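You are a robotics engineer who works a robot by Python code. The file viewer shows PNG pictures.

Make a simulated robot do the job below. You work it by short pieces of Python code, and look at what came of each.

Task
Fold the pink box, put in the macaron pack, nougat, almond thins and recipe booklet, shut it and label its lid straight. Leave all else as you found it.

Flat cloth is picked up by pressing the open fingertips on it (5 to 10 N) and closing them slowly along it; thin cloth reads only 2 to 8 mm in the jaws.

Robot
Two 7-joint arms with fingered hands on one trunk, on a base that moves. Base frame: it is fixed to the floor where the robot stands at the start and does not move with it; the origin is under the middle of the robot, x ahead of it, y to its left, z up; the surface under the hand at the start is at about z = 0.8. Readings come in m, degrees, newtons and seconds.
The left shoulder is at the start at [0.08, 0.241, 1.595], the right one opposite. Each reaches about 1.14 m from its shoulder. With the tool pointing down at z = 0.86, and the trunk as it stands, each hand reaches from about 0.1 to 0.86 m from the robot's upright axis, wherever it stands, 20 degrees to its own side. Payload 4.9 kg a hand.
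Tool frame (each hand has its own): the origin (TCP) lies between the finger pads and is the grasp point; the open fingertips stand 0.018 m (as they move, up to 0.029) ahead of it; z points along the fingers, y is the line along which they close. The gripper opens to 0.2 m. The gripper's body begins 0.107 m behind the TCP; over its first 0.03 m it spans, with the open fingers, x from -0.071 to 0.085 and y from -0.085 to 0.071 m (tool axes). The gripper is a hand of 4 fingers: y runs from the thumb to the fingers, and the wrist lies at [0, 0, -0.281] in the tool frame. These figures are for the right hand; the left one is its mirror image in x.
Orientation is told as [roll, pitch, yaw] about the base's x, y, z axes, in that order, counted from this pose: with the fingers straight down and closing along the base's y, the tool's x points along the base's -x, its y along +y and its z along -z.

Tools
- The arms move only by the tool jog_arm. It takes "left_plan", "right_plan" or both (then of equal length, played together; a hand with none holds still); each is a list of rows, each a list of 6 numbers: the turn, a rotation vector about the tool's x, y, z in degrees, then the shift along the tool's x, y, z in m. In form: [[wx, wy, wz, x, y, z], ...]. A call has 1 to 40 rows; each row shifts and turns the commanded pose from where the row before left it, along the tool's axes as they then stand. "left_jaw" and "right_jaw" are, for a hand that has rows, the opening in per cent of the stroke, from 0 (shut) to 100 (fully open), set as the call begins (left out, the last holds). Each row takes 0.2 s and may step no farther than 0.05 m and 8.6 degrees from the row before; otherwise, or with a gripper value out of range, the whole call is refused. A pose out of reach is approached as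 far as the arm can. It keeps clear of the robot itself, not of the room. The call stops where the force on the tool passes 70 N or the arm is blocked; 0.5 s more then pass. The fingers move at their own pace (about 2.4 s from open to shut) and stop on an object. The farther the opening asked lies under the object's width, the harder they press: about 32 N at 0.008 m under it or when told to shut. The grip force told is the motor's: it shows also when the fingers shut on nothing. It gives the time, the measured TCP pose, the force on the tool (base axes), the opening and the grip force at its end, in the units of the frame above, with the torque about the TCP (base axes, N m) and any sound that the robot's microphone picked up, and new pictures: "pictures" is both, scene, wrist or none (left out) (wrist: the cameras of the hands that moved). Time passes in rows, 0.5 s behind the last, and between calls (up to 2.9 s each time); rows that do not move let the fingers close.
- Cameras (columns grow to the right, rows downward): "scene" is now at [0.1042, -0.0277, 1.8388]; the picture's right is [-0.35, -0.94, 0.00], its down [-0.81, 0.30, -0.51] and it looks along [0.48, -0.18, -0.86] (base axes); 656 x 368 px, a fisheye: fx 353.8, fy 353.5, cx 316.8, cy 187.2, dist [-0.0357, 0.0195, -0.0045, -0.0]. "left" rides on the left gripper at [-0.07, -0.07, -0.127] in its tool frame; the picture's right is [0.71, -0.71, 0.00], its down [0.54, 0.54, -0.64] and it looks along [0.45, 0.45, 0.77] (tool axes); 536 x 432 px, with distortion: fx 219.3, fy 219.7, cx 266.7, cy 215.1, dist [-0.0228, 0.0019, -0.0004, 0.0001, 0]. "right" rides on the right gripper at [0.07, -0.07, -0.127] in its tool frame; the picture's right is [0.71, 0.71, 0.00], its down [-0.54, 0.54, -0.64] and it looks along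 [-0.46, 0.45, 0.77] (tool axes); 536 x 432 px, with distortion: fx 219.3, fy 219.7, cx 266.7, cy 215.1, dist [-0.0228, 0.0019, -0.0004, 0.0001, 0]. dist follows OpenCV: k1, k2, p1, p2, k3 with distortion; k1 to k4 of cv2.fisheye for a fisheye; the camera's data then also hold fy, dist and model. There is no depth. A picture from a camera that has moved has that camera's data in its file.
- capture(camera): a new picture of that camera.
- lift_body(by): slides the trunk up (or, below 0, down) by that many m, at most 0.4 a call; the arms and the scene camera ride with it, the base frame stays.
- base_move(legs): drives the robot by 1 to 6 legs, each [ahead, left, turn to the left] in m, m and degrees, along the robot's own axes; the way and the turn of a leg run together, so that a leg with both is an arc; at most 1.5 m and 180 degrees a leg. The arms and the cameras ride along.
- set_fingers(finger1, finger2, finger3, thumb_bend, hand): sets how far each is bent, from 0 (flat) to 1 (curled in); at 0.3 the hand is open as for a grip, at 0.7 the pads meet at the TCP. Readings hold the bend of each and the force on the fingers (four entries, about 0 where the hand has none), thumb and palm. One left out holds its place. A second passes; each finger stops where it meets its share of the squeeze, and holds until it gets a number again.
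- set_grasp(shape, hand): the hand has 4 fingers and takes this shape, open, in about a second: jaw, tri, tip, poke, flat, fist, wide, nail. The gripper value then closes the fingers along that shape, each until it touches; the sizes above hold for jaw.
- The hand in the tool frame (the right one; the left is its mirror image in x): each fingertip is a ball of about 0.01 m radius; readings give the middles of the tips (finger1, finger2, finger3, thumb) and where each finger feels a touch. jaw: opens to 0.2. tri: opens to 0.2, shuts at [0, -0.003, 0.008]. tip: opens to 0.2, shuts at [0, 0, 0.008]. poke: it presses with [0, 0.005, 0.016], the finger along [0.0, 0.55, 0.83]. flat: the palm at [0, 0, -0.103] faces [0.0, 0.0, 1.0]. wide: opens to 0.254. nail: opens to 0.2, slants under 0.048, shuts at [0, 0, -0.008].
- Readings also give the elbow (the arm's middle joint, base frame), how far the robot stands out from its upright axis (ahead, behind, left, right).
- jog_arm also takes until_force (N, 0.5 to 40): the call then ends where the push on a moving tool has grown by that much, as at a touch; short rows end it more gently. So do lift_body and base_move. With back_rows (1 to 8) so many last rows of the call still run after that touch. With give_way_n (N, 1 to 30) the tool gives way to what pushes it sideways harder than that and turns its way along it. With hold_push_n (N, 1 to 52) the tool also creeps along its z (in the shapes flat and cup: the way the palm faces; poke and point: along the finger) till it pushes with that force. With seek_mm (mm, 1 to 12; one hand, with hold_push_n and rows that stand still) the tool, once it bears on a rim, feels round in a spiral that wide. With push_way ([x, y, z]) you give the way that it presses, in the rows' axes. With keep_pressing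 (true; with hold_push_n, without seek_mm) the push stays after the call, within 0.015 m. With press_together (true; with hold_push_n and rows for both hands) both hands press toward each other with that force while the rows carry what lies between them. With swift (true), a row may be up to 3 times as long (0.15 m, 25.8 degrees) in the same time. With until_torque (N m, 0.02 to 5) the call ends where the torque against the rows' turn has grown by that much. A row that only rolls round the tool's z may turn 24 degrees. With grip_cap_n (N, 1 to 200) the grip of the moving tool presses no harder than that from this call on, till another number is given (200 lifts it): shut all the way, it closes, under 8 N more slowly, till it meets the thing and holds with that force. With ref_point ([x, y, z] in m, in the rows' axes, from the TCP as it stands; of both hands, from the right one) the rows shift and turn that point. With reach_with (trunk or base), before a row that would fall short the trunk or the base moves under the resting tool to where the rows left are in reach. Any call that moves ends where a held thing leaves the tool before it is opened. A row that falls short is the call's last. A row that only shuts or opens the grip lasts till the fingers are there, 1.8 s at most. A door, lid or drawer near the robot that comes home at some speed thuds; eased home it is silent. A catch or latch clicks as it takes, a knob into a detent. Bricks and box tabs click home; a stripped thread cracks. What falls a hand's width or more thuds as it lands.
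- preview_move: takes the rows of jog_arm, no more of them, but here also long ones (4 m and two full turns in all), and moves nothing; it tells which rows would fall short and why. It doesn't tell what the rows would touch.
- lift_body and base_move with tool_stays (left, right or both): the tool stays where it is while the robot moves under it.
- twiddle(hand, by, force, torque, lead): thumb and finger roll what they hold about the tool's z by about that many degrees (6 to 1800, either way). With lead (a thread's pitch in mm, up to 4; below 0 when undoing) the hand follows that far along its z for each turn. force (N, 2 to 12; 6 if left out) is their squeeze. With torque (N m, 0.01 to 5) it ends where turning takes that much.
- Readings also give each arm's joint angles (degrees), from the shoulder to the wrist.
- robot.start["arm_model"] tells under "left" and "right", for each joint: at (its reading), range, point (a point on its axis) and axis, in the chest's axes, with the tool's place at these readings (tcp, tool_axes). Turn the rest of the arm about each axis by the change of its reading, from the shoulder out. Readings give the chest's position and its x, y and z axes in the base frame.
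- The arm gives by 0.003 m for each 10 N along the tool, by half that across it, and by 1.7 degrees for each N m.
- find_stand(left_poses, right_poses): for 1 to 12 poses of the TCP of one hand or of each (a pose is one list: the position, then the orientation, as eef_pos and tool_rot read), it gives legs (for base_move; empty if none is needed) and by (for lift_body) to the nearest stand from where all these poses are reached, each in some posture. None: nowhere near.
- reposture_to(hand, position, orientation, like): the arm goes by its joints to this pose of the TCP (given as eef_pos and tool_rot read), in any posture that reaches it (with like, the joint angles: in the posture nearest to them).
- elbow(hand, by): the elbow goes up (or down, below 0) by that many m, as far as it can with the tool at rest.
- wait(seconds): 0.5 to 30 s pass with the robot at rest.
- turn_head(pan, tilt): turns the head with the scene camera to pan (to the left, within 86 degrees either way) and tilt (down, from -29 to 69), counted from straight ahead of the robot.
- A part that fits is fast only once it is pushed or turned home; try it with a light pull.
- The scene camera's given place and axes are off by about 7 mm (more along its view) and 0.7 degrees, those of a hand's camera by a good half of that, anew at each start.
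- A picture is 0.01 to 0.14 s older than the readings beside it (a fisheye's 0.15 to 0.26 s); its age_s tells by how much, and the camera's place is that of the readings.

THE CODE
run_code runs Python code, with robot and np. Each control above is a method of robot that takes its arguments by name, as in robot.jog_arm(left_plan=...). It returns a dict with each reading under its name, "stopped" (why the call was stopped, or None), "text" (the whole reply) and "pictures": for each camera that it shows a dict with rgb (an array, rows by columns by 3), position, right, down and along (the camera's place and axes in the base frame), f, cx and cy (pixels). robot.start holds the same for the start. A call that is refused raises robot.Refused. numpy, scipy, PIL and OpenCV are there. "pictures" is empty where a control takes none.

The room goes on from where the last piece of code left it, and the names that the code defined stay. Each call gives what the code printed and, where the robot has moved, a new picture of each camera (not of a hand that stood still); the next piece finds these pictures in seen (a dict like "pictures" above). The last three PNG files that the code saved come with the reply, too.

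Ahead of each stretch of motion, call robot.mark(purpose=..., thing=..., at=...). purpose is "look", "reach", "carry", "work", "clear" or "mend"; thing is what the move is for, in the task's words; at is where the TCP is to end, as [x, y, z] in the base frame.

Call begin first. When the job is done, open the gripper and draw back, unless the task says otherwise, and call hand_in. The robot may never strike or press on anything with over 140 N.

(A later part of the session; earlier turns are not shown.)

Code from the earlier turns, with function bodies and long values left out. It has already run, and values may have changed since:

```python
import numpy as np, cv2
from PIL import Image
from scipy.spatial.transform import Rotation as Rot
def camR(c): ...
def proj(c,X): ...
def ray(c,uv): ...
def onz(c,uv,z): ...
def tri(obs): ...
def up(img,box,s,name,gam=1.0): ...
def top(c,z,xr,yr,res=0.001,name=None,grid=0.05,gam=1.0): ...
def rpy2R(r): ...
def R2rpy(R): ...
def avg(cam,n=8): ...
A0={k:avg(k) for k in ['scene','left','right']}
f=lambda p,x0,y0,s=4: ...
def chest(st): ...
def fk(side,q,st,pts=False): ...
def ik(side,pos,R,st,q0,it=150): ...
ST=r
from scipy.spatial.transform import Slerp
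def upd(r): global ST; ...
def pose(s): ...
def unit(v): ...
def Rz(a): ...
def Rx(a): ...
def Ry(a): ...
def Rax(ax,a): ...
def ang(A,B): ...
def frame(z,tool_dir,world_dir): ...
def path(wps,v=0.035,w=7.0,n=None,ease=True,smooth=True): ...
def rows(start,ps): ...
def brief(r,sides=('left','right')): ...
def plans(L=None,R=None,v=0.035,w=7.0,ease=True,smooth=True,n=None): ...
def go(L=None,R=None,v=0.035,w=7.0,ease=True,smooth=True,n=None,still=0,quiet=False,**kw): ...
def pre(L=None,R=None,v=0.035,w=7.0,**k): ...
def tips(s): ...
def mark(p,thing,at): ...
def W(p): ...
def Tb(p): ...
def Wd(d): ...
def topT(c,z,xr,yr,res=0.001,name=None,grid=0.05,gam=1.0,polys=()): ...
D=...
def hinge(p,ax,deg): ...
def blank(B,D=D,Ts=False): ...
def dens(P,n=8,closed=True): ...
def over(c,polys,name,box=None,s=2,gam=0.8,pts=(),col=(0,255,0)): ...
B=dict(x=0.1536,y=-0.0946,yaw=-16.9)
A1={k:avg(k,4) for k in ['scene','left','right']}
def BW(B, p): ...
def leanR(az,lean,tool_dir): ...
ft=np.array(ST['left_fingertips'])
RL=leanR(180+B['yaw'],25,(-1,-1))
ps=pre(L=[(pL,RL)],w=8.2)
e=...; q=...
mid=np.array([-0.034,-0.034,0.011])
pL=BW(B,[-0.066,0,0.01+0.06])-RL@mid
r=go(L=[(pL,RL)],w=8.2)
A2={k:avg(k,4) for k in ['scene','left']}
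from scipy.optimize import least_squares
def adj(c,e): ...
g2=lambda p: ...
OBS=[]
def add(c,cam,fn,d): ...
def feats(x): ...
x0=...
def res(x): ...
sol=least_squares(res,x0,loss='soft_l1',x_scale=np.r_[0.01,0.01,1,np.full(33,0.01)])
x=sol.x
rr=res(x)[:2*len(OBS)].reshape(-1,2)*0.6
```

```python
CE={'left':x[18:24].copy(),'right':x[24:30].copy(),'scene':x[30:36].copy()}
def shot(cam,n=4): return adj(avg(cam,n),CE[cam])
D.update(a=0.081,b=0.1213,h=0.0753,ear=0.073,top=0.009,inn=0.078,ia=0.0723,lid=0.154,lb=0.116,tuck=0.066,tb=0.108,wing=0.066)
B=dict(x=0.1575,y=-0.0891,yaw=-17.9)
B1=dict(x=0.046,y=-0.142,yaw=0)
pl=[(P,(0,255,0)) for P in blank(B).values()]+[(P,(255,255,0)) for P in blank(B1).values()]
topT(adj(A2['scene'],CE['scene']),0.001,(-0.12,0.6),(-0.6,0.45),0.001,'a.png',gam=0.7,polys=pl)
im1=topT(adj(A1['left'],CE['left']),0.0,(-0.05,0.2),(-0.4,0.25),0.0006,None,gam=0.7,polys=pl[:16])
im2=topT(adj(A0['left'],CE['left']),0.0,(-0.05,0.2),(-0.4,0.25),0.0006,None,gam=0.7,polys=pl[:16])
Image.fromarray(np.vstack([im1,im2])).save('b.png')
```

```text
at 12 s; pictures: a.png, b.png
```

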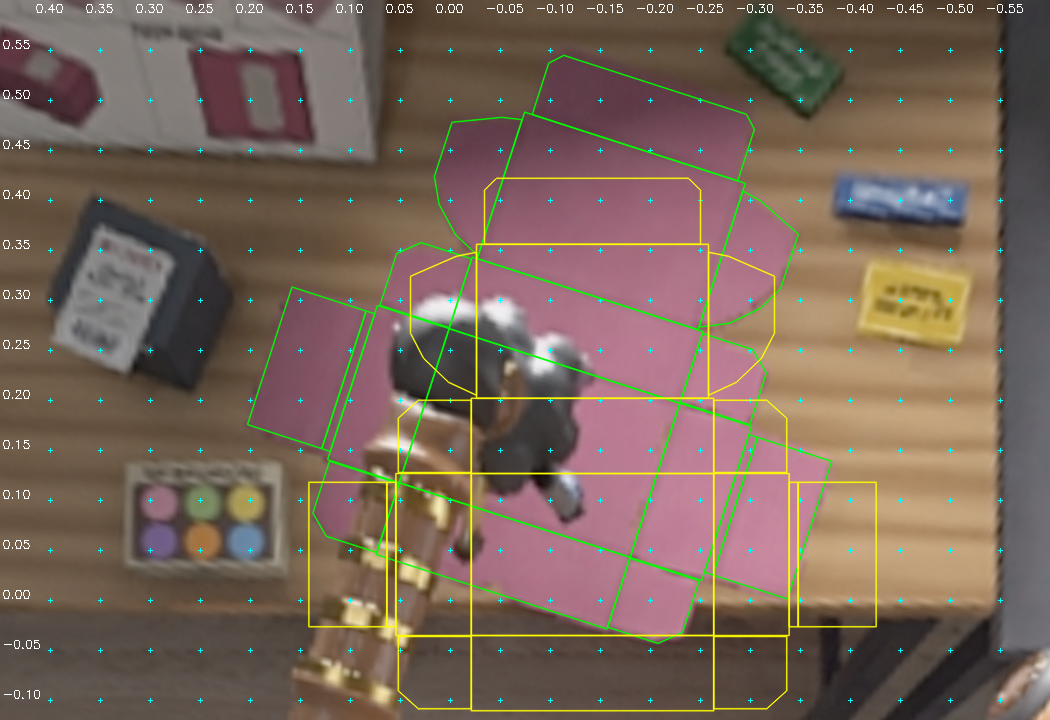

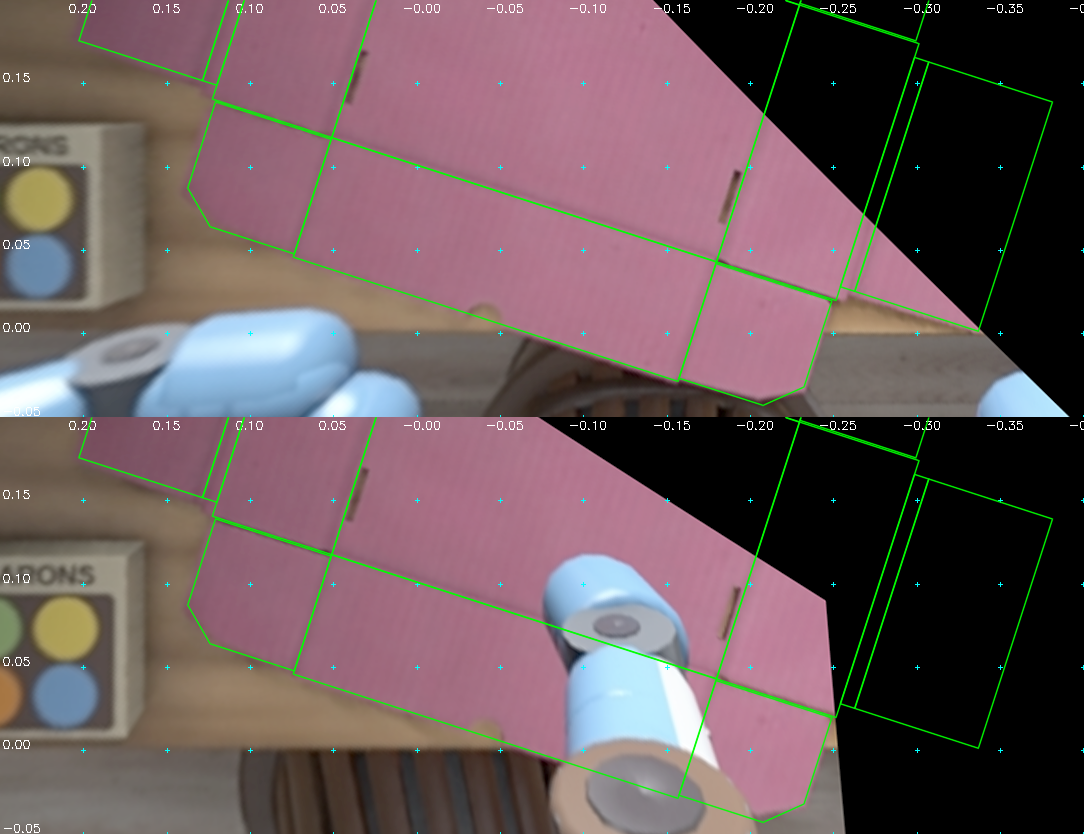

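```python
OB={'pack':[(0.012,0.163),(0.126,0.163),(0.126,0.32),(0.012,0.32)],'noug':[(0.378,-0.381),(0.422,-0.383),(0.417,-0.517),(0.374,-0.515)],
'book':[(0.265,-0.408),(0.338,-0.418),(0.327,-0.52),(0.252,-0.515)],'alm':[(0.55,-0.274),(0.59,-0.31),(0.525,-0.395),(0.482,-0.358)],'disp':[(0.21,0.258),(0.305,0.215),(0.36,0.32),(0.26,0.37)]}
OBp={k:dens(np.array(v),25) for k,v in OB.items()}
def clear(Bx):
    P=np.concatenate([dens(Tb(v)[:,:2],12) for v in blank(Bx).values()])
    return {k:float(np.linalg.norm(P[:,None]-v[None],axis=2).min()) for k,v in OBp.items()}
way=[(0.1575,-0.0891,-17.9),(0.137,-0.131,-16.5),(0.105,-0.146,-12.5),(0.075,-0.146,-6),(0.047,-0.143,0)]
for a_,b_ in zip(way[:-1],way[1:]):
    for t in (0.33,0.66,1):
        s_=np.array(a_)*(1-t)+np.array(b_)*t; print(s_,{k:round(v,3) for k,v in clear(dict(x=s_[0],y=s_[1],yaw=s_[2])).items()})
ft=np.array(ST['left_fingertips']); midL=(ft[0]+ft[3])/2
RL=leanR(180+B['yaw'],25,(-1,-1)); pL=BW(B,[-0.069,0,0.01])-RL@midL
mark('reach','pink box',pL)
r=go(L=[(pL+[0,0,0.012],RL)],v=0.03)
r=go(L=[(pL+[0,0,-0.012],RL)],v=0.003,ease=False,until_force=4)
print(Tb(tips('left')))
```

```text
[  0.1507  -0.1029 -17.438 ] {'pack': 0.031, 'noug': 0.027, 'book': 0.062, 'alm': 0.033, 'disp': 0.066}
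[  0.144   -0.1168 -16.976 ] {'pack': 0.027, 'noug': 0.022, 'book': 0.049, 'alm': 0.03, 'disp': 0.081}
[  0.137  -0.131 -16.5  ] {'pack': 0.022, 'noug': 0.018, 'book': 0.036, 'alm': 0.027, 'disp': 0.096}
[  0.1264  -0.136  -15.18  ] {'pack': 0.008, 'noug': 0.022, 'book': 0.035, 'alm': 0.033, 'disp': 0.102}
[  0.1159  -0.1409 -13.86  ] {'pack': 0.011, 'noug': 0.026, 'book': 0.034, 'alm': 0.04, 'disp': 0.11}
[  0.105  -0.146 -12.5  ] {'pack': 0.017, 'noug': 0.031, 'book': 0.034, 'alm': 0.047, 'disp': 0.119}
[  0.0951  -0.146  -10.355 ] {'pack': 0.017, 'noug': 0.038, 'book': 0.042, 'alm': 0.058, 'disp': 0.123}
[ 0.0852 -0.146  -8.21  ] {'pack': 0.018, 'noug': 0.045, 'book': 0.051, 'alm': 0.069, 'disp': 0.127}
[ 0.075 -0.146 -6.   ] {'pack': 0.02, 'noug': 0.052, 'book': 0.059, 'alm': 0.082, 'disp': 0.132}
[ 0.0658 -0.145  -4.02  ] {'pack': 0.02, 'noug': 0.059, 'book': 0.067, 'alm': 0.094, 'disp': 0.136}
[ 0.0565 -0.144  -2.04  ] {'pack': 0.022, 'noug': 0.067, 'book': 0.074, 'alm': 0.107, 'disp': 0.141}
[ 0.047 -0.143  0.   ] {'pack': 0.022, 'noug': 0.077, 'book': 0.083, 'alm': 0.121, 'disp': 0.148}
t 13.6 stopped: None
  left [0.5227, -0.1027, 0.8468] [18.2, 17.3, -162.0] F [0.1, -0.2, 0.3] T [0.01, 0.01, 0.03] w 0.0694 ff [0.1, 0.1, 0.0, 0.0, 0.1, 0.0] q [-7.0, 0.0, -11.9, 89.7, -0.6, -64.5, -43.8]
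    left joints allow a turn about the tool's z of : [120.0, -210.0]
t 15.1 stopped: stopped in row 5 (left hand): the force on the tool changed by as much as was asked; the commanded pose now lies on the row's line, as far along as the tool got
  left [0.5217, -0.1028, 0.8421] [18.0, 17.4, -162.0] F [-0.6, -0.3, 2.1] T [0.08, 0.01, -0.01] w 0.0693 ff [0.0, 0.1, 0.0, 0.0, 1.5, 0.1] q [-7.1, 0.0, -11.9, 88.8, -0.8, -63.8, -43.5]
    left_touch : [None, None, None, [-0.0059, -0.0639, 0.019]]
    left joints allow a turn about the tool's z of : [120.0, -210.0]
    stopped in row 5 (left hand) : the force on the tool changed by as much as was asked; the commanded pose now lies on the row's line, as far along as the tool got
[[ 0.079  -0.1083  0.0167]
 [ 0.136  -0.0967  0.0407]
 [ 0.1443 -0.0707  0.04  ]
 [ 0.1053 -0.0285  0.0176]]
at 15 s; pictures: scene, left
```

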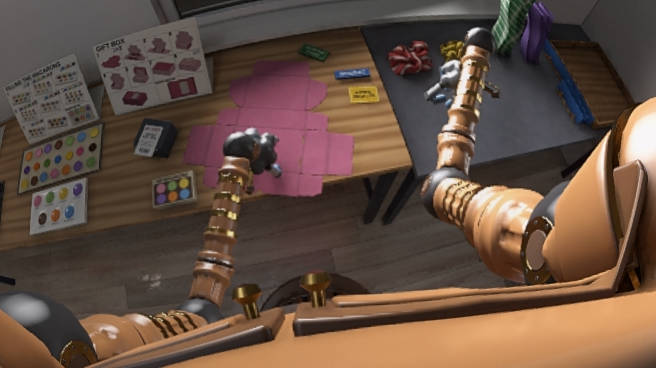

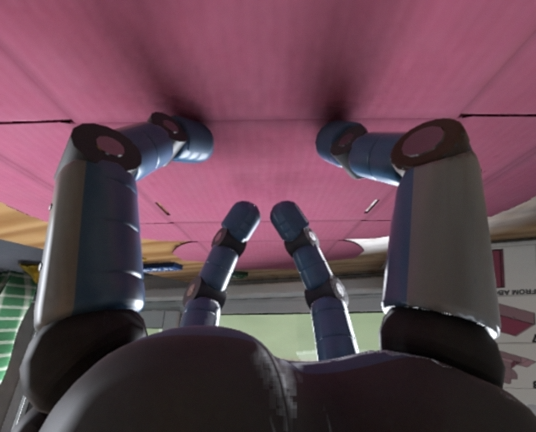

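```python
mark('work','pink box',W([0.03,-0.143,0.04]))
p,R=pose('left'); print(Tb(p+R@np.array(ST['left_touch'][3])))
r=go(L=[(p+[0,0,-0.003],R)],n=2,ease=False,still=2); print(Tb(tips('left')))
```

```text
[ 0.1031 -0.0283  0.0042]
t 16.1 stopped: None
  left [0.5214, -0.1033, 0.8401] [17.7, 17.5, -161.9] F [-2.8, 0.8, 7.1] T [0.25, 0.19, 0.04] w 0.0691 ff [1.8, 0.0, 0.0, 0.0, 4.5, 0.1] q [-7.2, 0.3, -12.0, 88.4, -1.1, -63.9, -43.2]
    left_mean force : [-1.3, 0.49, 5.7]
    left_touch : [[-0.0602, -0.0067, 0.0201], None, None, [-0.0063, -0.0631, 0.0193]]
    right_mean force : [0.0, -0.01, 0.13]
    left joints allow a turn about the tool's z of : [120.0, -210.0]
[[ 0.0789 -0.1089  0.0146]
 [ 0.1358 -0.0972  0.0386]
 [ 0.1441 -0.0712  0.038 ]
 [ 0.1048 -0.0297  0.0156]]
at 16 s; pictures: scene
```

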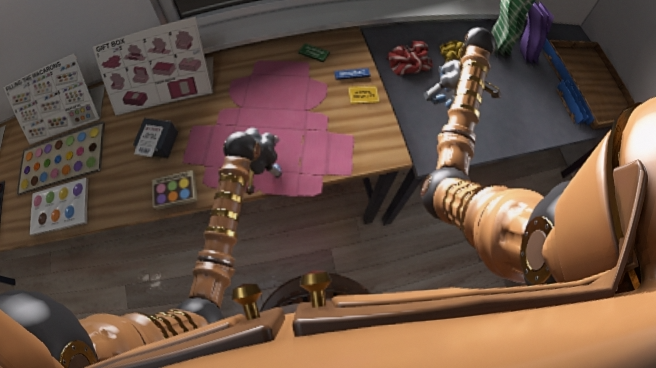

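```python
def rel(Ba,Bb,p,R,dz=0):
    Ta=blank(Ba,D,True)[1]['base']; Tb_=blank(Bb,D,True)[1]['base']; M=Tb_@np.linalg.inv(Ta)
    return M[:3,:3]@p+M[:3,3]+[0,0,dz],M[:3,:3]@R
p,R=pose('left'); c_=(tips('left')[0]+tips('left')[3])/2
Q=Rax(Wd(Rz(-17.9)@[1,0,0]),0.8); p=c_+Q@(p-c_); R=Q@R
wp=[rel(B,dict(x=a_,y=b_,yaw=c2),p,R,-0.001) for a_,b_,c2 in way[1:3]]
r=go(L=wp,v=0.012,still=2,pictures='both'); print(Tb(tips('left')))
Bn=dict(x=0.105,y=-0.146,yaw=-12.5)
over(shot('left'),blank(Bn),'a.png',s=2); topT(shot('scene'),0.003,(-0.12,0.6),(-0.6,0.45),0.001,'b.png',gam=0.7,polys=[(P,(0,255,0)) for P in blank(Bn).values()])
```

```text
t 18.8 stopped: None
  left [0.457, -0.1516, 0.8411] [17.6, 17.5, -156.8] F [1.6, 1.5, 8.3] T [0.1, 0.27, -0.11] w 0.0701 ff [5.4, 0.0, 0.0, 0.1, 2.6, 0.0] q [-12.4, -2.5, -17.2, 91.3, -9.1, -65.5, -25.9]
    left_mean force : [0.92, 0.4, 6.76]
    left_touch : [[-0.0581, -0.0068, 0.0181], None, None, [-0.0065, -0.0656, 0.0186]]
    right_mean force : [-0.04, 0.22, 0.09]
    left joints allow a turn about the tool's z of : [140.0, -190.0]
[[ 0.0282 -0.1721  0.0161]
 [ 0.0842 -0.1566  0.0396]
 [ 0.0901 -0.13    0.039 ]
 [ 0.0466 -0.0882  0.0174]]
at 19 s; pictures: scene, left, a.png, b.png
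```

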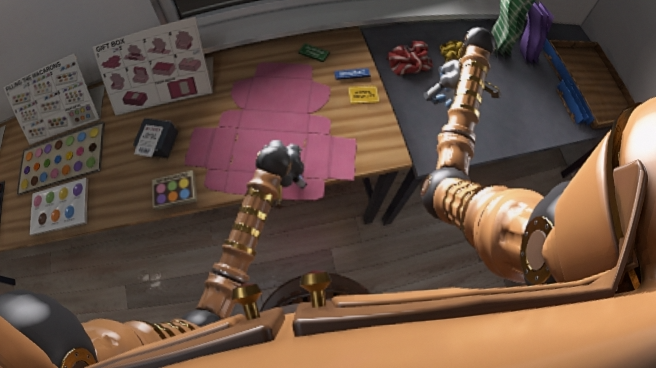

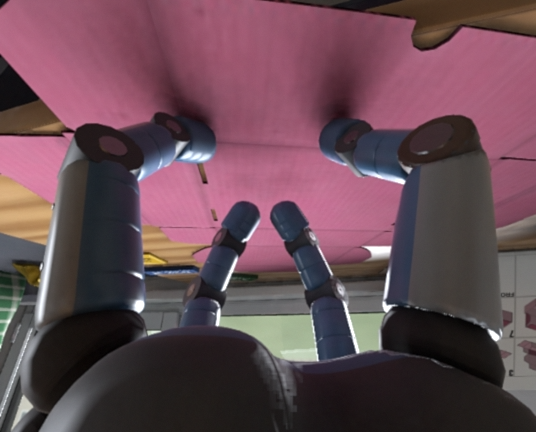

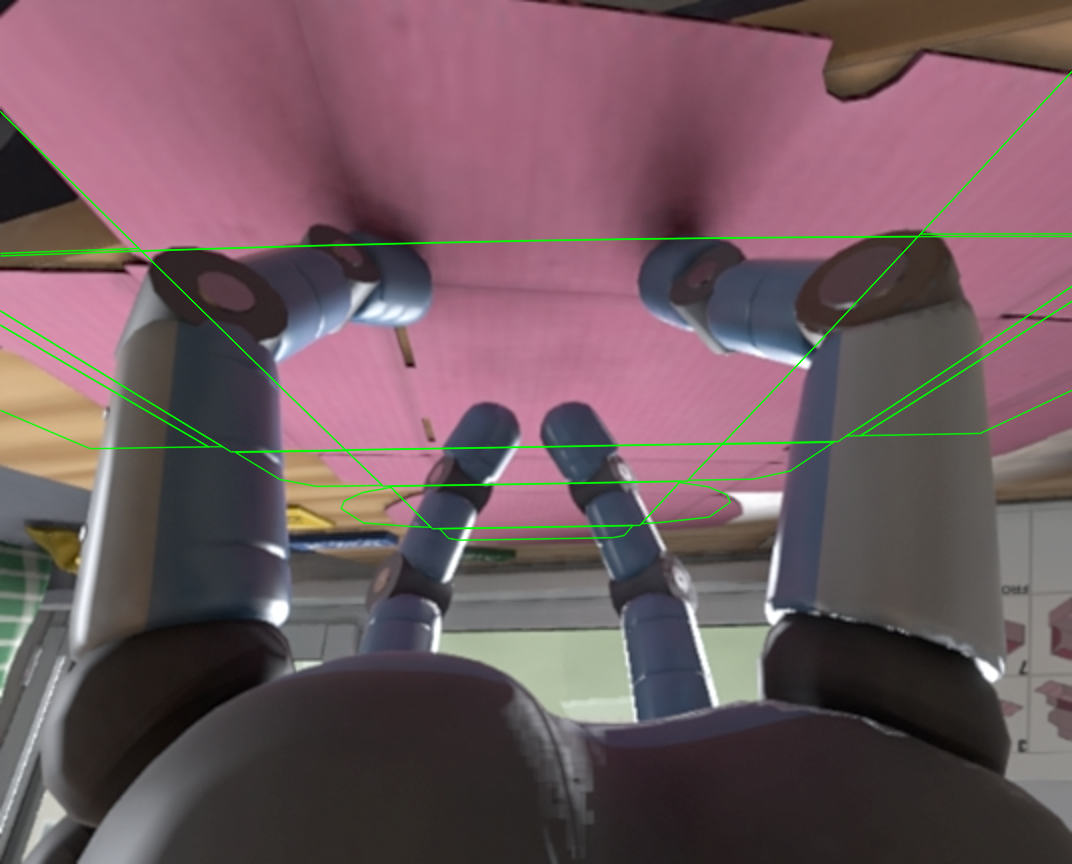

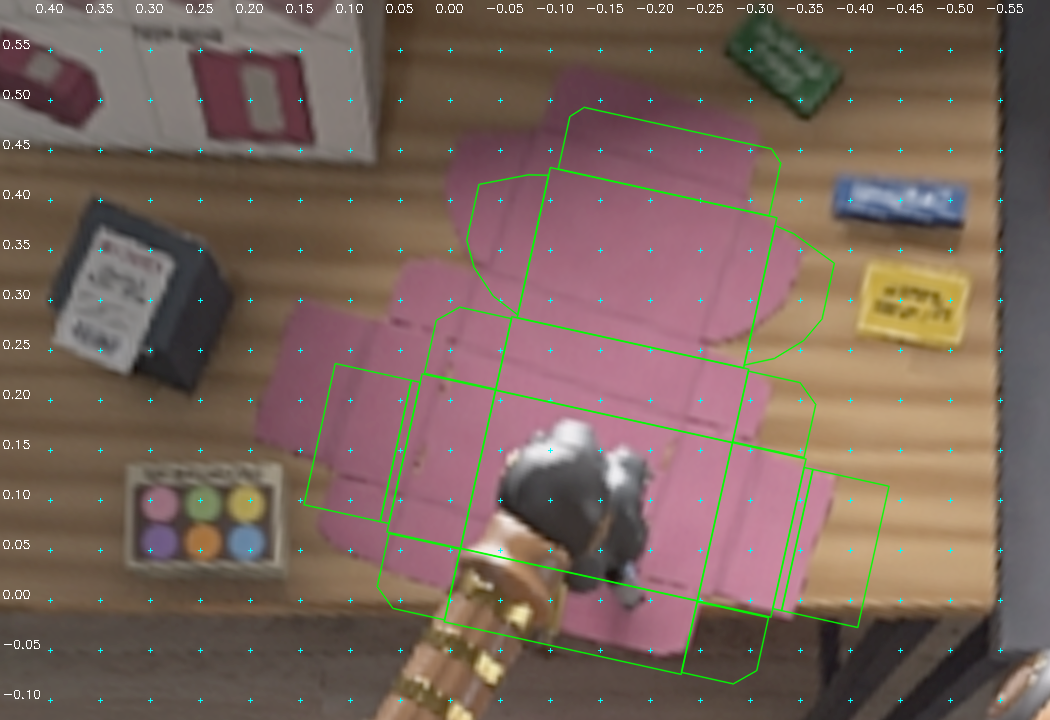

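```python
def toolcam(side):
    s=-1 if side=='left' else 1
    c=dict(A0[side]); st=robot.start; p=np.array(st[side+'_eef_pos']); R=rpy2R(st[side+'_tool_rot'])
    c=adj(c,CE[side]); c['position']=R.T@(c['position']-p)
    for k in ('right','down','along'): c[k]=R.T@c[k]
    return c
def onplane(c,uv,n,d):
    v=ray(c,uv)[0]; n=np.array(n,float); return c['position']+v*(d-n@c['position'])/(n@v)
cl=toolcam('left'); cr=toolcam('right'); print(cl['position'],cr['position'])
for nm,uv in [('b.5 j1',(110,146)),('b.5 j2',(171,127)),('b.3 j1',(77,131)),('b.3 j2',(102,80)),('root',(85,350))]: print('f1',nm,onplane(cl,uv,(0,1,0),-0.012))
for nm,uv in [('b.5 j1',(423,141)),('b.5 j2',(349,139)),('b.3 j1',(447,132)),('b.3 j2',(428,78)),('root',(440,350))]: print('th',nm,onplane(cl,uv,(1,0,0),-0.012))
for nm,uv in [('f2 j1',(186,287)),('f2 j2',(217,231))]: print(nm,onplane(cl,uv,(1,0,0),-0.012))
for nm,uv in [('f3 j1',(343,285)),('f3 j2',(310,230))]: print(nm,onplane(cl,uv,(0,1,0),-0.012))
up(A1['right']['rgb'],(0,90,536,432),2,'a.png',0.7)
def fitB(obs,B0,keys,extra=None):
    "obs: (cam,panel,vertex,uv)"
    def rs(x):
        Bx={**B0,**dict(zip(keys,x))}; o=blank(Bx); return np.concatenate([proj(c,o[k][i])-uv for c,k,i,uv in obs])
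    s=least_squares(rs,[B0.get(k,0.) for k in keys],x_scale=[0.01 if k in 'xyz' else 3 for k in keys],loss='soft_l1')
    print('rms',np.sqrt((s.fun**2).mean()).round(2),dict(zip(keys,s.x.round(4)))); return {**B0,**dict(zip(keys,map(float,s.x)))}
def ispink(im):
    a=im.astype(float)+1; return ((a[...,0]/a[...,1]>1.25)&(a[...,2]/a[...,1]>1.04)&(a[...,0]>a[...,2]*1.08))
B=dict(x=0.147,y=-0.096,yaw=-15.8,z=0.0025)
Sx=shot('scene'); Lx=shot('left')
over(Lx,blank(B),'b.png',s=2); topT(Sx,0.003,(-0.12,0.6),(-0.5,0.3),0.0008,'c.png',gam=0.7,polys=[(P,(0,255,0)) for P in blank(B).values()])
```

```text
[-0.0691 -0.0715 -0.1253] [ 0.07   -0.0675 -0.1305]
f1 b.5 j1 [-0.0864 -0.012  -0.0529]
f1 b.5 j2 [-0.0771 -0.012  -0.0147]
f1 b.3 j1 [-0.0953 -0.012  -0.0558]
f1 b.3 j2 [-0.1076 -0.012  -0.0197]
f1 root [-0.0612 -0.012  -0.1102]
th b.5 j1 [-0.012  -0.0882 -0.0542]
th b.5 j2 [-0.012  -0.0706 -0.0207]
th b.3 j1 [-0.012  -0.094  -0.0572]
th b.3 j2 [-0.012  -0.1074 -0.0224]
th root [-0.012  -0.0616 -0.1106]
f2 j1 [-0.012   0.0687 -0.0399]
f2 j2 [-0.012   0.0421 -0.0023]
f3 j1 [ 0.0642 -0.012  -0.041 ]
f3 j2 [ 0.0353 -0.012  -0.0068]
at 19 s; pictures: a.png, b.png, c.png
```

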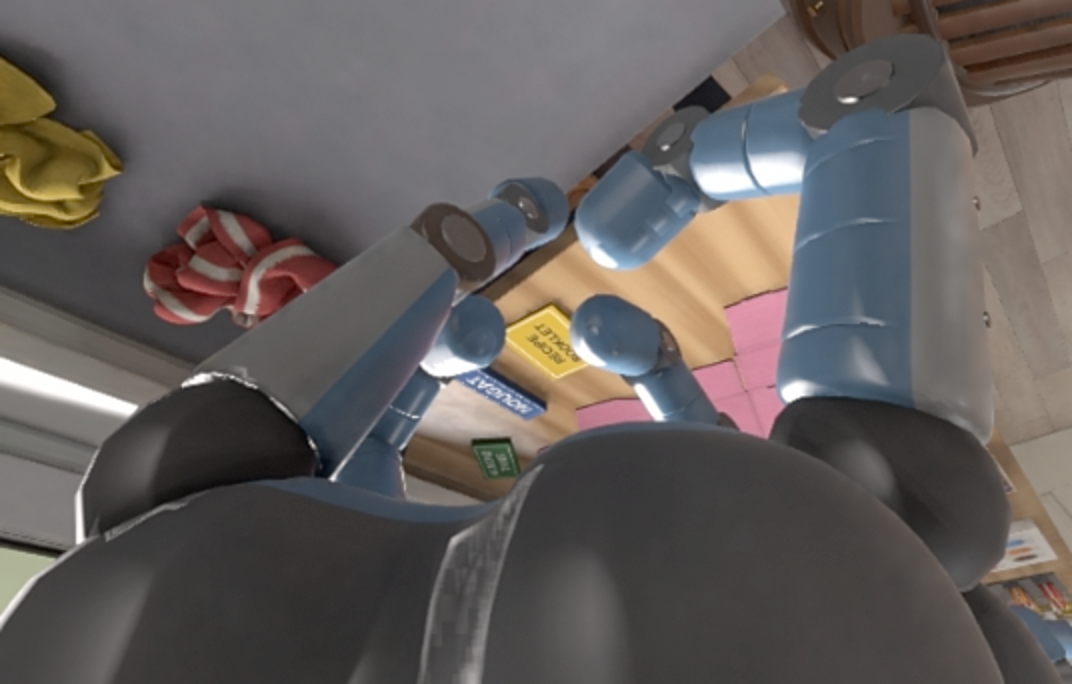

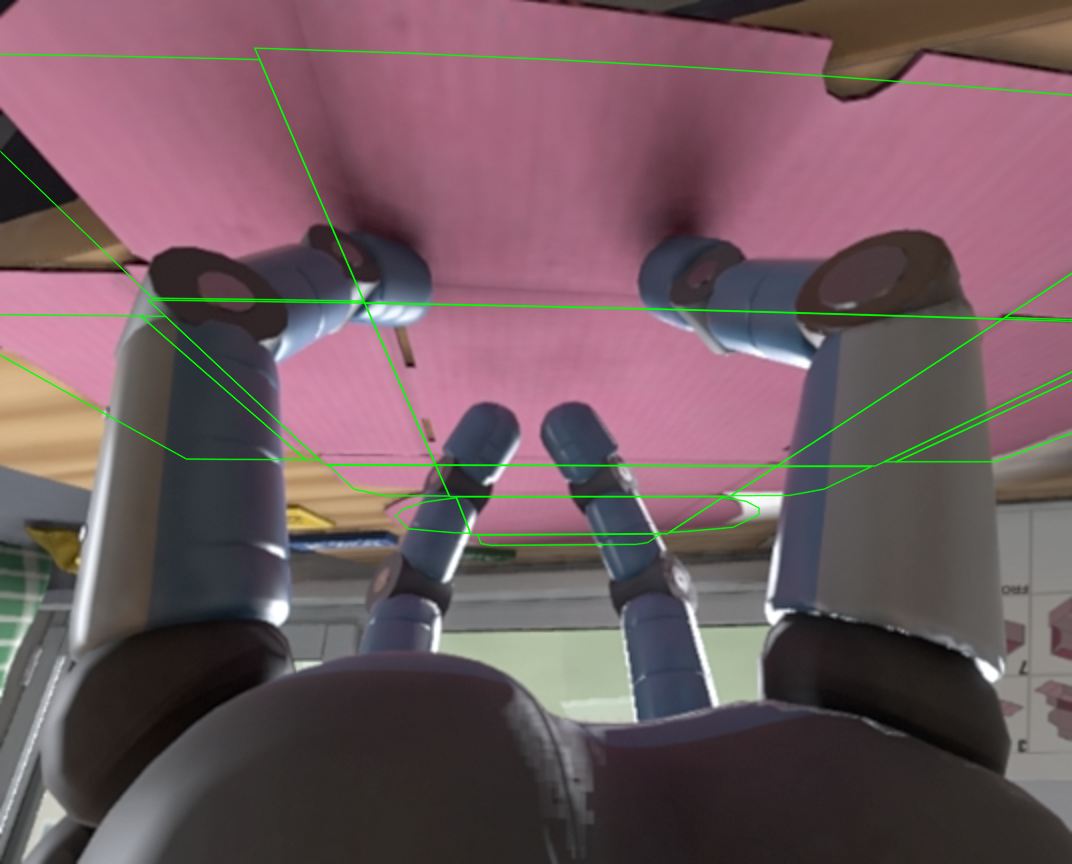

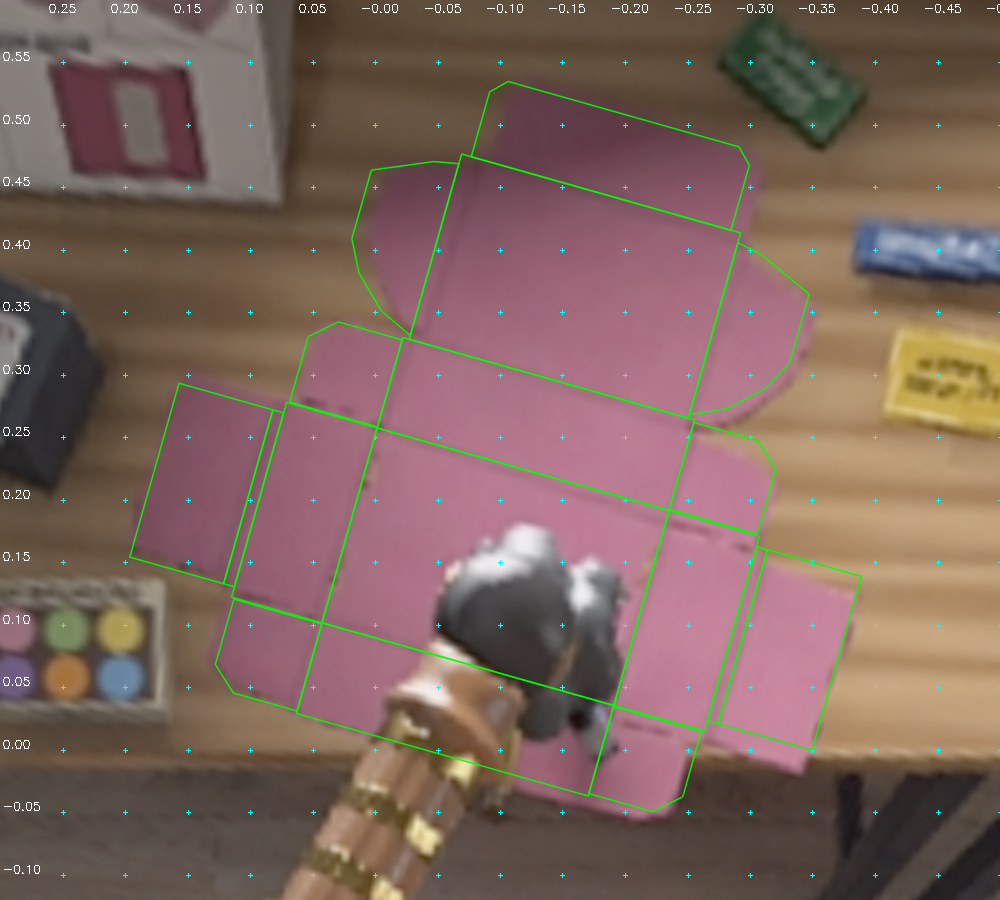

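```python
lib5 = r'''
ZT=0.0025
FN=['f1','f2','f3','th']
def links(tip,u,dist_ang):
    "finger joints in the tool frame; u = outward radial unit vector; dist_ang = inward slant of the last link"
    r=tip@u; t=np.array([r,tip[2]]); root=np.array([0.059,-0.110]); L1,L2,L3=0.062,0.041,0.027
    j2=t-L3*np.array([-np.sin(np.radians(dist_ang)),np.cos(np.radians(dist_ang))])
    d=j2-root; n=np.linalg.norm(d); e=d/n; a_=min((L1**2-L2**2+n*n)/(2*n),L1); hh=np.sqrt(max(L1**2-a_**2,0))
    j1=root+a_*e+hh*np.array([e[1],-e[0]])
    return [u*q[0]+np.array([0,0,q[1]]) for q in (root,j1,j2,t)]
def handS(side,ft,da=None):
    s=-1 if side=='left' else 1
    U=[np.array(v,float) for v in ([s,0,0],[0,1,0],[-s,0,0],[0,-1,0])]; out=[]
    for i in range(4):
        tip=np.array(ft[i],float); r=tip@U[i]
        if da is not None and da[i] is not None: a_=da[i]
        elif tip[2]<-0.02 and r<0.08: a_=90
        else: a_=float(np.interp(r,[0.0,0.02,0.06,0.11,0.14],[33,28,15,-5,-35]))
        J=links(tip,U[i],a_)
        for k,n in ((0,5),(1,4),(2,3)):
            for t in np.linspace(0,1,n,endpoint=False): out.append((FN[i],J[k]*(1-t)+J[k+1]*t,0.0135 if k==0 else 0.012))
        out.append((FN[i]+'tip',J[3],0.012))
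    for a_ in range(0,360,30): out.append(('palm',np.array([0.045*np.cos(np.radians(a_)),0.045*np.sin(np.radians(a_)),-0.135]),0.033))
    out.append(('cam',np.array([s*0.075,-0.075,-0.137]),0.027))
    for z in np.arange(-0.17,-0.30,-0.03): out.append(('wrist',np.array([0,0,z]),0.048))
    return [o[0] for o in out],np.array([o[1] for o in out]),np.array([o[2] for o in out])
def dpoly(C,P):
    n=unit(np.cross(P[1]-P[0],P[2]-P[1])); h=(C-P[0])@n; Q=C-np.outer(h,n); ins=np.ones(len(C),bool); dm=np.full(len(C),9.)
    for i in range(len(P)):
        a_,b_=P[i],P[(i+1)%len(P)]; e=b_-a_; ins&=(np.cross(e,Q-a_)@n)>=-1e-9
        t=np.clip((C-a_)@e/(e@e),0,1); dm=np.minimum(dm,np.linalg.norm(C-a_-np.outer(t,e),axis=1))
    return np.where(ins,np.abs(h),dm)
def dbox(C,lo,hi):
    Q=Tb(C); d=np.maximum(np.array(lo)-Q,Q-np.array(hi)); return np.linalg.norm(np.maximum(d,0),axis=1)+np.minimum(d.max(1),0)
ROOM={'table':((0.001,-1.3,-0.035),(0.7,1.5,ZT)),'pack':((0.012,0.163,0),(0.126,0.315,0.04)),'noug':((0.374,-0.517,0),(0.422,-0.381,0.025)),
'book':((0.252,-0.52,0),(0.338,-0.408,0.012)),'alm':((0.482,-0.395,0),(0.59,-0.274,0.025)),'disp':((0.2,0.215,0),(0.37,0.39,0.085)),'card':((0.435,0.07,0),(0.6,0.5,0.3))}
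def gaps(H,p,R,Bx,other=None,lim=0.012,skip=()):
    nm,C,rad=H; C=p+C@R.T; o={}
    dd={k:dpoly(C,P)-0.001 for k,P in blank(Bx).items()} if Bx is not None else {}
    dd.update({k:dbox(C,*v) for k,v in ROOM.items()})
    if other is not None:
        H2,p2,R2=other; C2=p2+H2[1]@R2.T; dd['hand']=(np.linalg.norm(C[:,None]-C2[None],axis=2)-H2[2]).min(1)
    for k,d in dd.items():
        if k in skip: continue
        d=d-rad
        for i in np.where(d<lim)[0]:
            key=k+':'+nm[i]; o[key]=min(o.get(key,9),int(round(d[i]*1000)))
    return o
def pointR(az,down,tool_dir,roll=0):
    "tool z points along azimuth az (table frame), 'down' degrees under the level; tool_dir is its low side"
    return leanR(az+180,90-down,tool_dir)@Rz(roll)
def Hnow(s): return handS(s,ST[s+'_fingertips'],[None,None,None,30] if ST[s+'_shape']=='poke' else None)
def iks(side,ps,st=None,q=None,show=True):
    st=st or ST; q=np.array(st[side+'_joint angles'] if q is None else q); em=0
    for p_,R_ in ps: q,e=ik(side,p_,R_,st,q); em=max(em,e)
    if show: print(side,'ik',q.round(0),'err',round(em,4))
    return q
'''
open('lib5.py','w').write(lib5); exec(lib5)
B=dict(x=0.142,y=-0.0957,yaw=-18.55,z=ZT)
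HR=Hnow('right'); HL=Hnow('left'); thR=np.array(ST['right_fingertips'][3])
ft=np.array(ST['left_fingertips']); midL=(ft[0]+ft[3])/2
RL=leanR(180+B['yaw']-20,15,(-1,-1)); pL=BW(B,[0.035,0.03,0.0115])-RL@midL
RR=pointR(B['yaw']+8,50,(0,-1),roll=0)
def ftip(th,rho=0.058,y=-0.10,r=0.013):
    t=np.radians(th); return BW(B,[-D['a']-rho*np.cos(t)-r*np.sin(t),y,rho*np.sin(t)-r*np.cos(t)])
for th in [0,20,45,70,90,105,120]:
    Bx={**B,'F':th}; pR=ftip(th)-RR@thR
    print(th,gaps(HR,pR,RR,Bx,(HL,pL,RL),lim=0.015),gaps(HL,pL,RL,Bx,skip=('table','base')))
w0=(ftip(0,0.125,r=0.0)-RR@thR+[0,0,0.04],RR); w1=(ftip(0,0.105,r=0.028)-RR@thR,RR); w2=(ftip(0,0.058,r=0.026)-RR@thR,RR)
ps=pre(R=[w0,w1,w2]); iks('right',ps['right'])
for p_,R_ in ps['right']: print(Tb(p_),gaps(HR,p_,R_,B,(HL,pL,RL)))
```

```text
0 {'F:f1': 9, 'F:f1tip': 9, 'F:f3tip': 9, 'F:th': -6, 'F:thtip': 0, 'eFR:f3': 9, 'eFR:f3tip': 9, 'eFR:th': 7, 'eFR:thtip': 9, 'table:thtip': 9} {'B:f3tip': 9}
20 {'F:f1': 9, 'F:f1tip': 9, 'F:f3tip': 9, 'F:th': 0, 'F:thtip': 0, 'eFR:f3': 7, 'eFR:f3tip': 9, 'eFR:th': 9, 'eFR:thtip': 9, 'table:thtip': 9} {'B:f3tip': 9}
45 {'F:th': 4, 'F:thtip': 0, 'eFR:f3': 9, 'eFR:f3tip': 9, 'eFR:th': 9, 'eFR:thtip': 9} {'B:f3tip': 9}
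70 {'F:th': 7, 'F:thtip': 0, 'eFR:thtip': 9} {'B:f3tip': 9}
90 {'F:th': 8, 'F:thtip': 0, 'eFR:thtip': 9} {'B:f3tip': 9}
105 {'F:th': 9, 'F:thtip': 0, 'eFR:thtip': 9} {'B:f3tip': 9}
120 {'F:th': 9, 'F:thtip': 0, 'eFR:thtip': 9} {'B:f3tip': 9}
{'right': 28} right hand would fall short: row 16, 17 (row 16: the arm would meet the other arm; short by 0.017 m and 4.0 degrees; another posture of the arm reaches the last pose; with reach_with the robot looks for a place from which the rows are in reach)
right fingertips at the last pose, as now bent (base frame): [[0.35, -0.096, 0.813], [0.361, -0.138, 0.835], [0.324, -0.159, 0.813], [0.364, -0.139, 0.778]]
right ik [ 17. -19. -44.  86. -50. -46.  60.] err 0.0002
[ 0.1025 -0.6504  0.1645] {}
[ 0.0848 -0.6102  0.1641] {}
[ 0.0653 -0.5649  0.1633] {}
[ 0.0472 -0.5218  0.162 ] {}
[ 0.0305 -0.481   0.1602] {}
[ 0.0151 -0.4423  0.158 ] {}
[ 0.001  -0.4058  0.1554] {}
[-0.0119 -0.3716  0.1522] {}
[-0.0236 -0.3395  0.1486] {}
[-0.0341 -0.3097  0.1445] {}
[-0.0436 -0.2821  0.14  ] {}
[-0.0521 -0.2567  0.135 ] {}
[-0.0595 -0.2335  0.1295] {}
[-0.066  -0.2125  0.1236] {}
[-0.0717 -0.1938  0.1171] {}
[-0.0764 -0.1773  0.1102] {}
[-0.0804 -0.163   0.1028] {}
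[-0.0836 -0.1509  0.095 ] {}
[-0.0862 -0.1411  0.0867] {}
[-0.088  -0.1335  0.0779] {}
[-0.0893 -0.1281  0.0686] {}
[-0.09   -0.1249  0.0588] {}
[-0.0902 -0.124   0.0484] {}
[-0.0862 -0.1254  0.0203] {}
[-0.0774 -0.1283 -0.0118] {}
[-0.0638 -0.1329 -0.0184] {}
[-0.0411 -0.1405 -0.0176] {'F:th': 9, 'eFR:f3': 8}
[-0.0267 -0.1453 -0.0164] {'F:f1': 6, 'F:f1tip': 5, 'F:f3tip': 7, 'F:th': 6, 'eFR:f3': -3, 'eFR:f3tip': -1, 'table:thtip': 9}
at 19 s; pictures: scene
```

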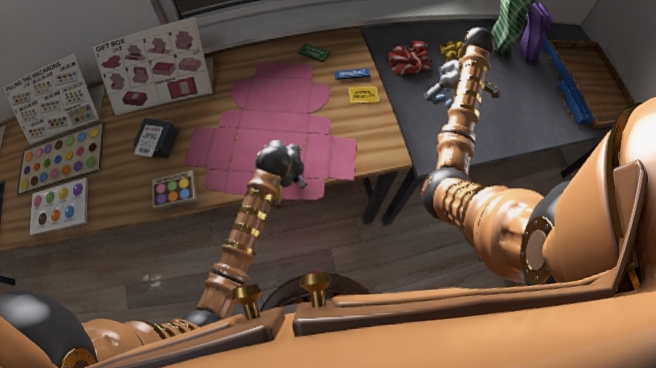

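```python
RR=pointR(B['yaw']+10,42,(0,-1),roll=0)
w0=(ftip(0,0.13,r=0.0)-RR@thR+[0,0,0.02],RR)
p,R=pose('left')
Lw=[(p+[0,0,0.015]+Wd([0.01,0.005,0]),R),(pL+[0,0,0.02]-Wd([0.01,0.005,0]),RL),(pL+[0,0,0.008],RL)]
Rw=[(W([-0.07,-0.30,0.12]),Slerp([0,1],Rot.from_matrix([pose('right')[1],RR]))(0.7).as_matrix()),w0]
ps=pre(L=Lw,R=Rw,v=0.045,w=8); iks('right',ps['right'])
for a_,b_ in zip(ps['left'],ps['right']): 
    g_=gaps(HR,*b_,B,(HL,*a_),lim=0.03)
    if g_: print(g_)
mark('reach','pink box front wall',w0[0])
r=go(L=Lw,R=Rw,v=0.045,w=8)
r=go(L=[(pL+[0,0,-0.008],RL)],v=0.003,ease=False,until_force=8,still=0); print(Tb(tips('left')))
over(shot('right'),blank(B),'a.png',s=2)
```

```text
{'left': 16, 'right': 16} right hand would fall short: row 14, 15, 16 (row 14: the arm would meet the robot's body; short by 0.02 m and 3.0 degrees; another posture of the arm reaches the last pose; with reach_with the robot looks for a place from which the rows are in reach)
left fingertips at the last pose, as now bent (base frame): [[0.547, -0.141, 0.819], [0.603, -0.166, 0.834], [0.623, -0.148, 0.834], [0.611, -0.086, 0.82]]
right fingertips at the last pose, as now bent (base frame): [[0.282, -0.058, 0.855], [0.291, -0.099, 0.88], [0.258, -0.123, 0.855], [0.302, -0.103, 0.824]]
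right ik [ 56. -55. -34.  93. -39.  -1.   1.] err 0.0002
t 21.6 stopped: stopped in row 2 (left hand): the held thing left the tool; the commanded pose is now the measured one
  left [0.4567, -0.1501, 0.8395] [16.4, 17.5, -156.8] F [-0.8, 0.5, 2.5] T [0.1, 0.1, 0.01] w 0.0739 ff [1.1, 0.1, 0.1, 0.1, 1.7, 0.0] q [-12.6, -2.3, -17.4, 91.4, -9.6, -66.9, -25.5]
  right [0.3871, -0.6792, 0.9629] [-0.1, 0.1, -12.1] F [-0.8, 0.0, -0.6] T [-0.03, 0.01, 0.0] w 0.0001 ff [0.0, 0.0, 0.0, 0.0, 0.0, 0.0] q [60.7, 25.7, -45.6, 83.4, 18.4, -101.2, -104.1]
    left_touch : [[-0.0593, -0.0048, 0.0183], None, None, [-0.0058, -0.0686, 0.0183]]
    left joints allow a turn about the tool's z of : [140.0, -190.0]
    right joints allow a turn about the tool's z of : [290.0, -100.0]
    stopped in row 2 (left hand) : the held thing left the tool; the commanded pose is now the measured one
Traceback (most recent call last):
  File "code20", line 13, in <module>
    r=go(L=[(pL+[0,0,-0.008],RL)],v=0.003,ease=False,until_force=8,still=0); print(Tb(tips('left')))
Refused: the rows must be a list of 1 to 40 entries
at 22 s; pictures: scene, left
```

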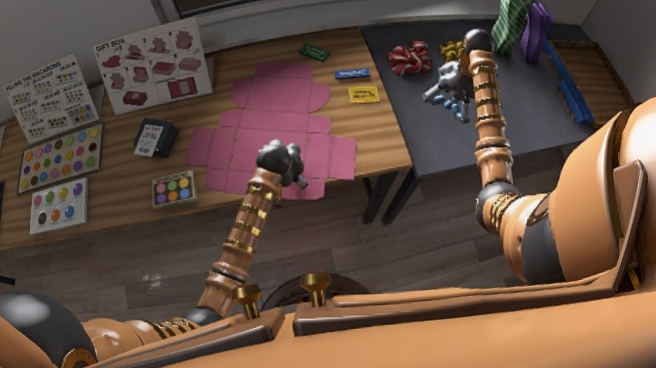

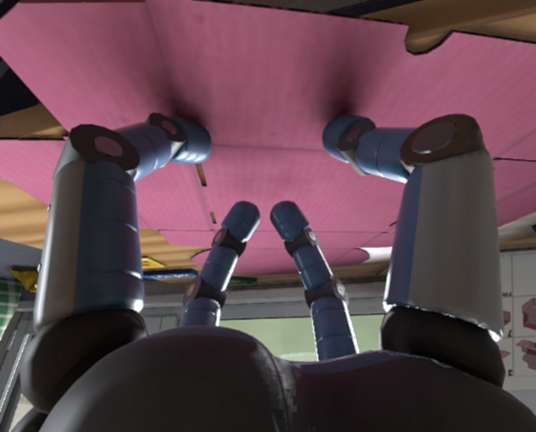

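```python
def ok(L=None,R=None,v=0.035,w=7.0,show=True,**k):
    ps=plans(L,R,v,w,**k)
    t=robot.preview_move(**{s+'_plan':rows(pose(s),x) for s,x in ps.items()})['text'].split('\n')
    t=[l for l in t if 'fingertips' not in l]
    good=all('every row is in reach' in l for l in t)
    if show or not good: print({s:len(x) for s,x in ps.items()},t)
    return good,ps
def sgo(L=None,R=None,v=0.035,w=7.0,ease=True,smooth=True,n=None,**kw):
    good,ps=ok(L,R,v,w,show=False,ease=ease,smooth=smooth,n=n)
    if not good: raise RuntimeError('preview failed')
    return go(L,R,v,w,ease,smooth,n,**kw)
def chk(ps,Bx,lim=0.012,skip=()):
    n=len(next(iter(ps.values()))); H={s:Hnow(s) for s in ('left','right')}
    for i in range(n):
        P_={s:(ps[s][i] if s in ps else pose(s)) for s in H}
        for s in ps:
            o='left' if s=='right' else 'right'
            g_=gaps(H[s],*P_[s],Bx(i) if callable(Bx) else Bx,(H[o],*P_[o]),lim=lim,skip=skip)
            if g_: print(i,s,g_)
open('lib6.py','w').write('')
print(ST['left_fingertips'],ST['left_bend'],ST['right_elbow'])
def RP(th,rho,r,down,az=12,y=-0.10):
    R_=pointR(B['yaw']+az,down,(0,-1)); return (ftip(th,rho,y,r)-R_@thR,R_)
w0=RP(0,0.105,-0.03,58,25,-0.115); w1=RP(0,0.095,0.016,47,15); w2=RP(0,0.058,0.02,42,10)
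p,R=pose('left')
Lw=[(p+[0,0,0.015]+Wd([0.01,0.005,0]),R),(pL+[0,0,0.02]-Wd([0.01,0.005,0]),RL),(pL+[0,0,0.008],RL)]
Rw=[(W([-0.03,-0.33,0.12]),Slerp([0,1],Rot.from_matrix([pose('right')[1],w0[1]]))(0.65).as_matrix()),w0]
good,ps=ok(L=Lw,R=Rw,v=0.045,w=8); chk(ps,B,skip=('base','table','F'))
good,ps=ok(L=Lw,R=Rw+[w1,w2]+[RP(t,0.058,0.013,42,10) for t in (30,60,90,115)],v=0.045,w=8)
```

```text
[[-0.0601, 0.0008, 0.0084], [-0.0002, 0.0193, 0.0077], [0.0188, -0.0003, 0.0084], [-0.0006, -0.0652, 0.0078]] [0.5, 0.66, 0.66, 0.48] [0.0199, -0.4815, 1.2029]
{'left': 15, 'right': 15} ['every row is in reach']
0 left {'eFR:f1tip': 9, 'oR:f1tip': 9}
{'left': 22, 'right': 22} ['every row is in reach']
at 22 s; pictures: scene
```

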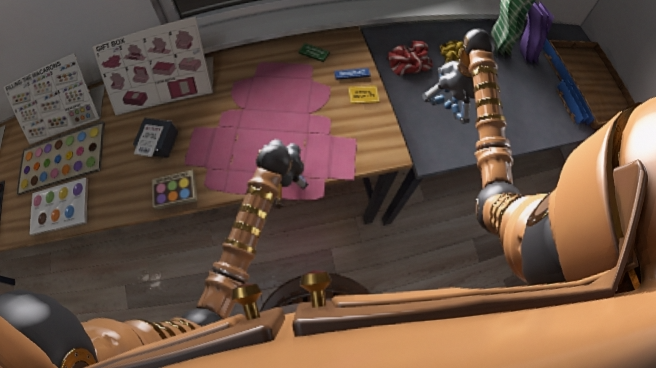

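```python
mark('reach','pink box front wall',w0[0])
r=sgo(L=Lw,R=Rw,v=0.045,w=8)
if r['stopped'] is None:
    print(r['left_fingertips'])
    r=go(L=[(pL+[0,0,-0.008],RL)],v=0.003,ease=False,until_force=8); print(Tb(tips('left')))
    over(shot('right'),blank(B),'a.png',s=2)
```

```text
t 23.6 stopped: stopped in row 1 (left hand): the held thing left the tool; the commanded pose is now the measured one
  left [0.456, -0.1502, 0.841] [16.1, 17.4, -156.9] F [-0.1, 0.2, 0.4] T [0.03, 0.0, 0.03] w 0.0721 ff [0.1, 0.0, 0.0, 0.0, 0.1, 0.1] q [-12.7, -2.1, -17.5, 91.4, -9.8, -67.3, -25.2]
  right [0.3867, -0.6803, 0.9637] [-0.1, 0.0, -12.1] F [-0.6, 0.7, 0.4] T [0.02, 0.01, 0.02] w 0.0001 ff [0.0, 0.0, 0.1, 0.0, 0.0, 0.0] q [38.3, 20.7, -12.8, 83.4, 4.7, -103.4, -115.1]
    left joints allow a turn about the tool's z of : [140.0, -190.0]
    right joints allow a turn about the tool's z of : [340.0, -60.0]
    stopped in row 1 (left hand) : the held thing left the tool; the commanded pose is now the measured one
at 24 s; pictures: scene
```

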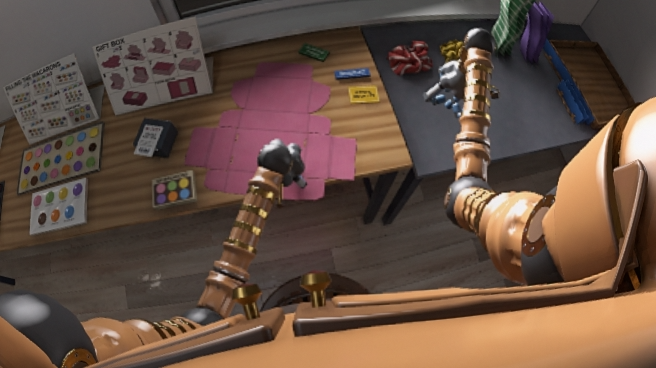

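```python
r=sgo(L=Lw,R=Rw,v=0.045,w=8)
if r['stopped'] is None:
    print(r['left_fingertips'])
    r=go(L=[(pL+[0,0,-0.008],RL)],v=0.003,ease=False,until_force=8); print(Tb(tips('left')))
    over(shot('right'),blank(B),'a.png',s=2)
```

```text
t 28.2 stopped: None
  left [0.6047, -0.1437, 0.8429] [11.1, 10.7, 175.9] F [-0.5, 0.0, 0.0] T [0.01, 0.0, 0.03] w 0.0722 ff [0.0, 0.0, 0.0, 0.0, 0.0, 0.1] q [-6.4, 19.9, -13.9, 66.3, 9.9, -71.2, -65.0]
  right [0.3123, -0.1264, 0.8442] [32.3, 0.2, -95.3] F [-0.6, -0.2, -0.4] T [0.0, -0.01, -0.02] w 0.0001 ff [0.1, 0.0, 0.1, 0.0, 0.1, 0.0] q [2.5, -26.3, -29.4, 105.7, -25.5, -52.3, 24.5]
    left joints allow a turn about the tool's z of : [110.0, -250.0]
    right joints allow a turn about the tool's z of : [0.0, -240.0]
[[-0.0586, -0.0004, 0.0083], [-0.0002, 0.0193, 0.0077], [0.0188, -0.0003, 0.0084], [0.0007, -0.0634, 0.0086]]
t 29.8 stopped: stopped in row 5 (left hand): the force on the tool changed by as much as was asked; the commanded pose now lies on the row's line, as far along as the tool got
  left [0.6042, -0.1454, 0.834] [10.1, 10.5, 175.7] F [0.5, 0.3, 1.7] T [0.11, -0.02, -0.03] w 0.0731 ff [0.0, 0.0, 0.0, 0.0, 1.6, 0.0] q [-6.7, 20.3, -14.2, 64.8, 9.4, -70.6, -64.6]
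    left_touch : [None, None, None, [-0.0062, -0.0688, 0.0189]]
    left joints allow a turn about the tool's z of : [110.0, -250.0]
    stopped in row 5 (left hand) : the force on the tool changed by as much as was asked; the commanded pose now lies on the row's line, as far along as the tool got
[[ 0.1578 -0.1126  0.0156]
 [ 0.2182 -0.1237  0.0298]
 [ 0.2349 -0.1022  0.0292]
 [ 0.2112 -0.0427  0.0149]]
at 30 s; pictures: scene, right, left, a.png
```

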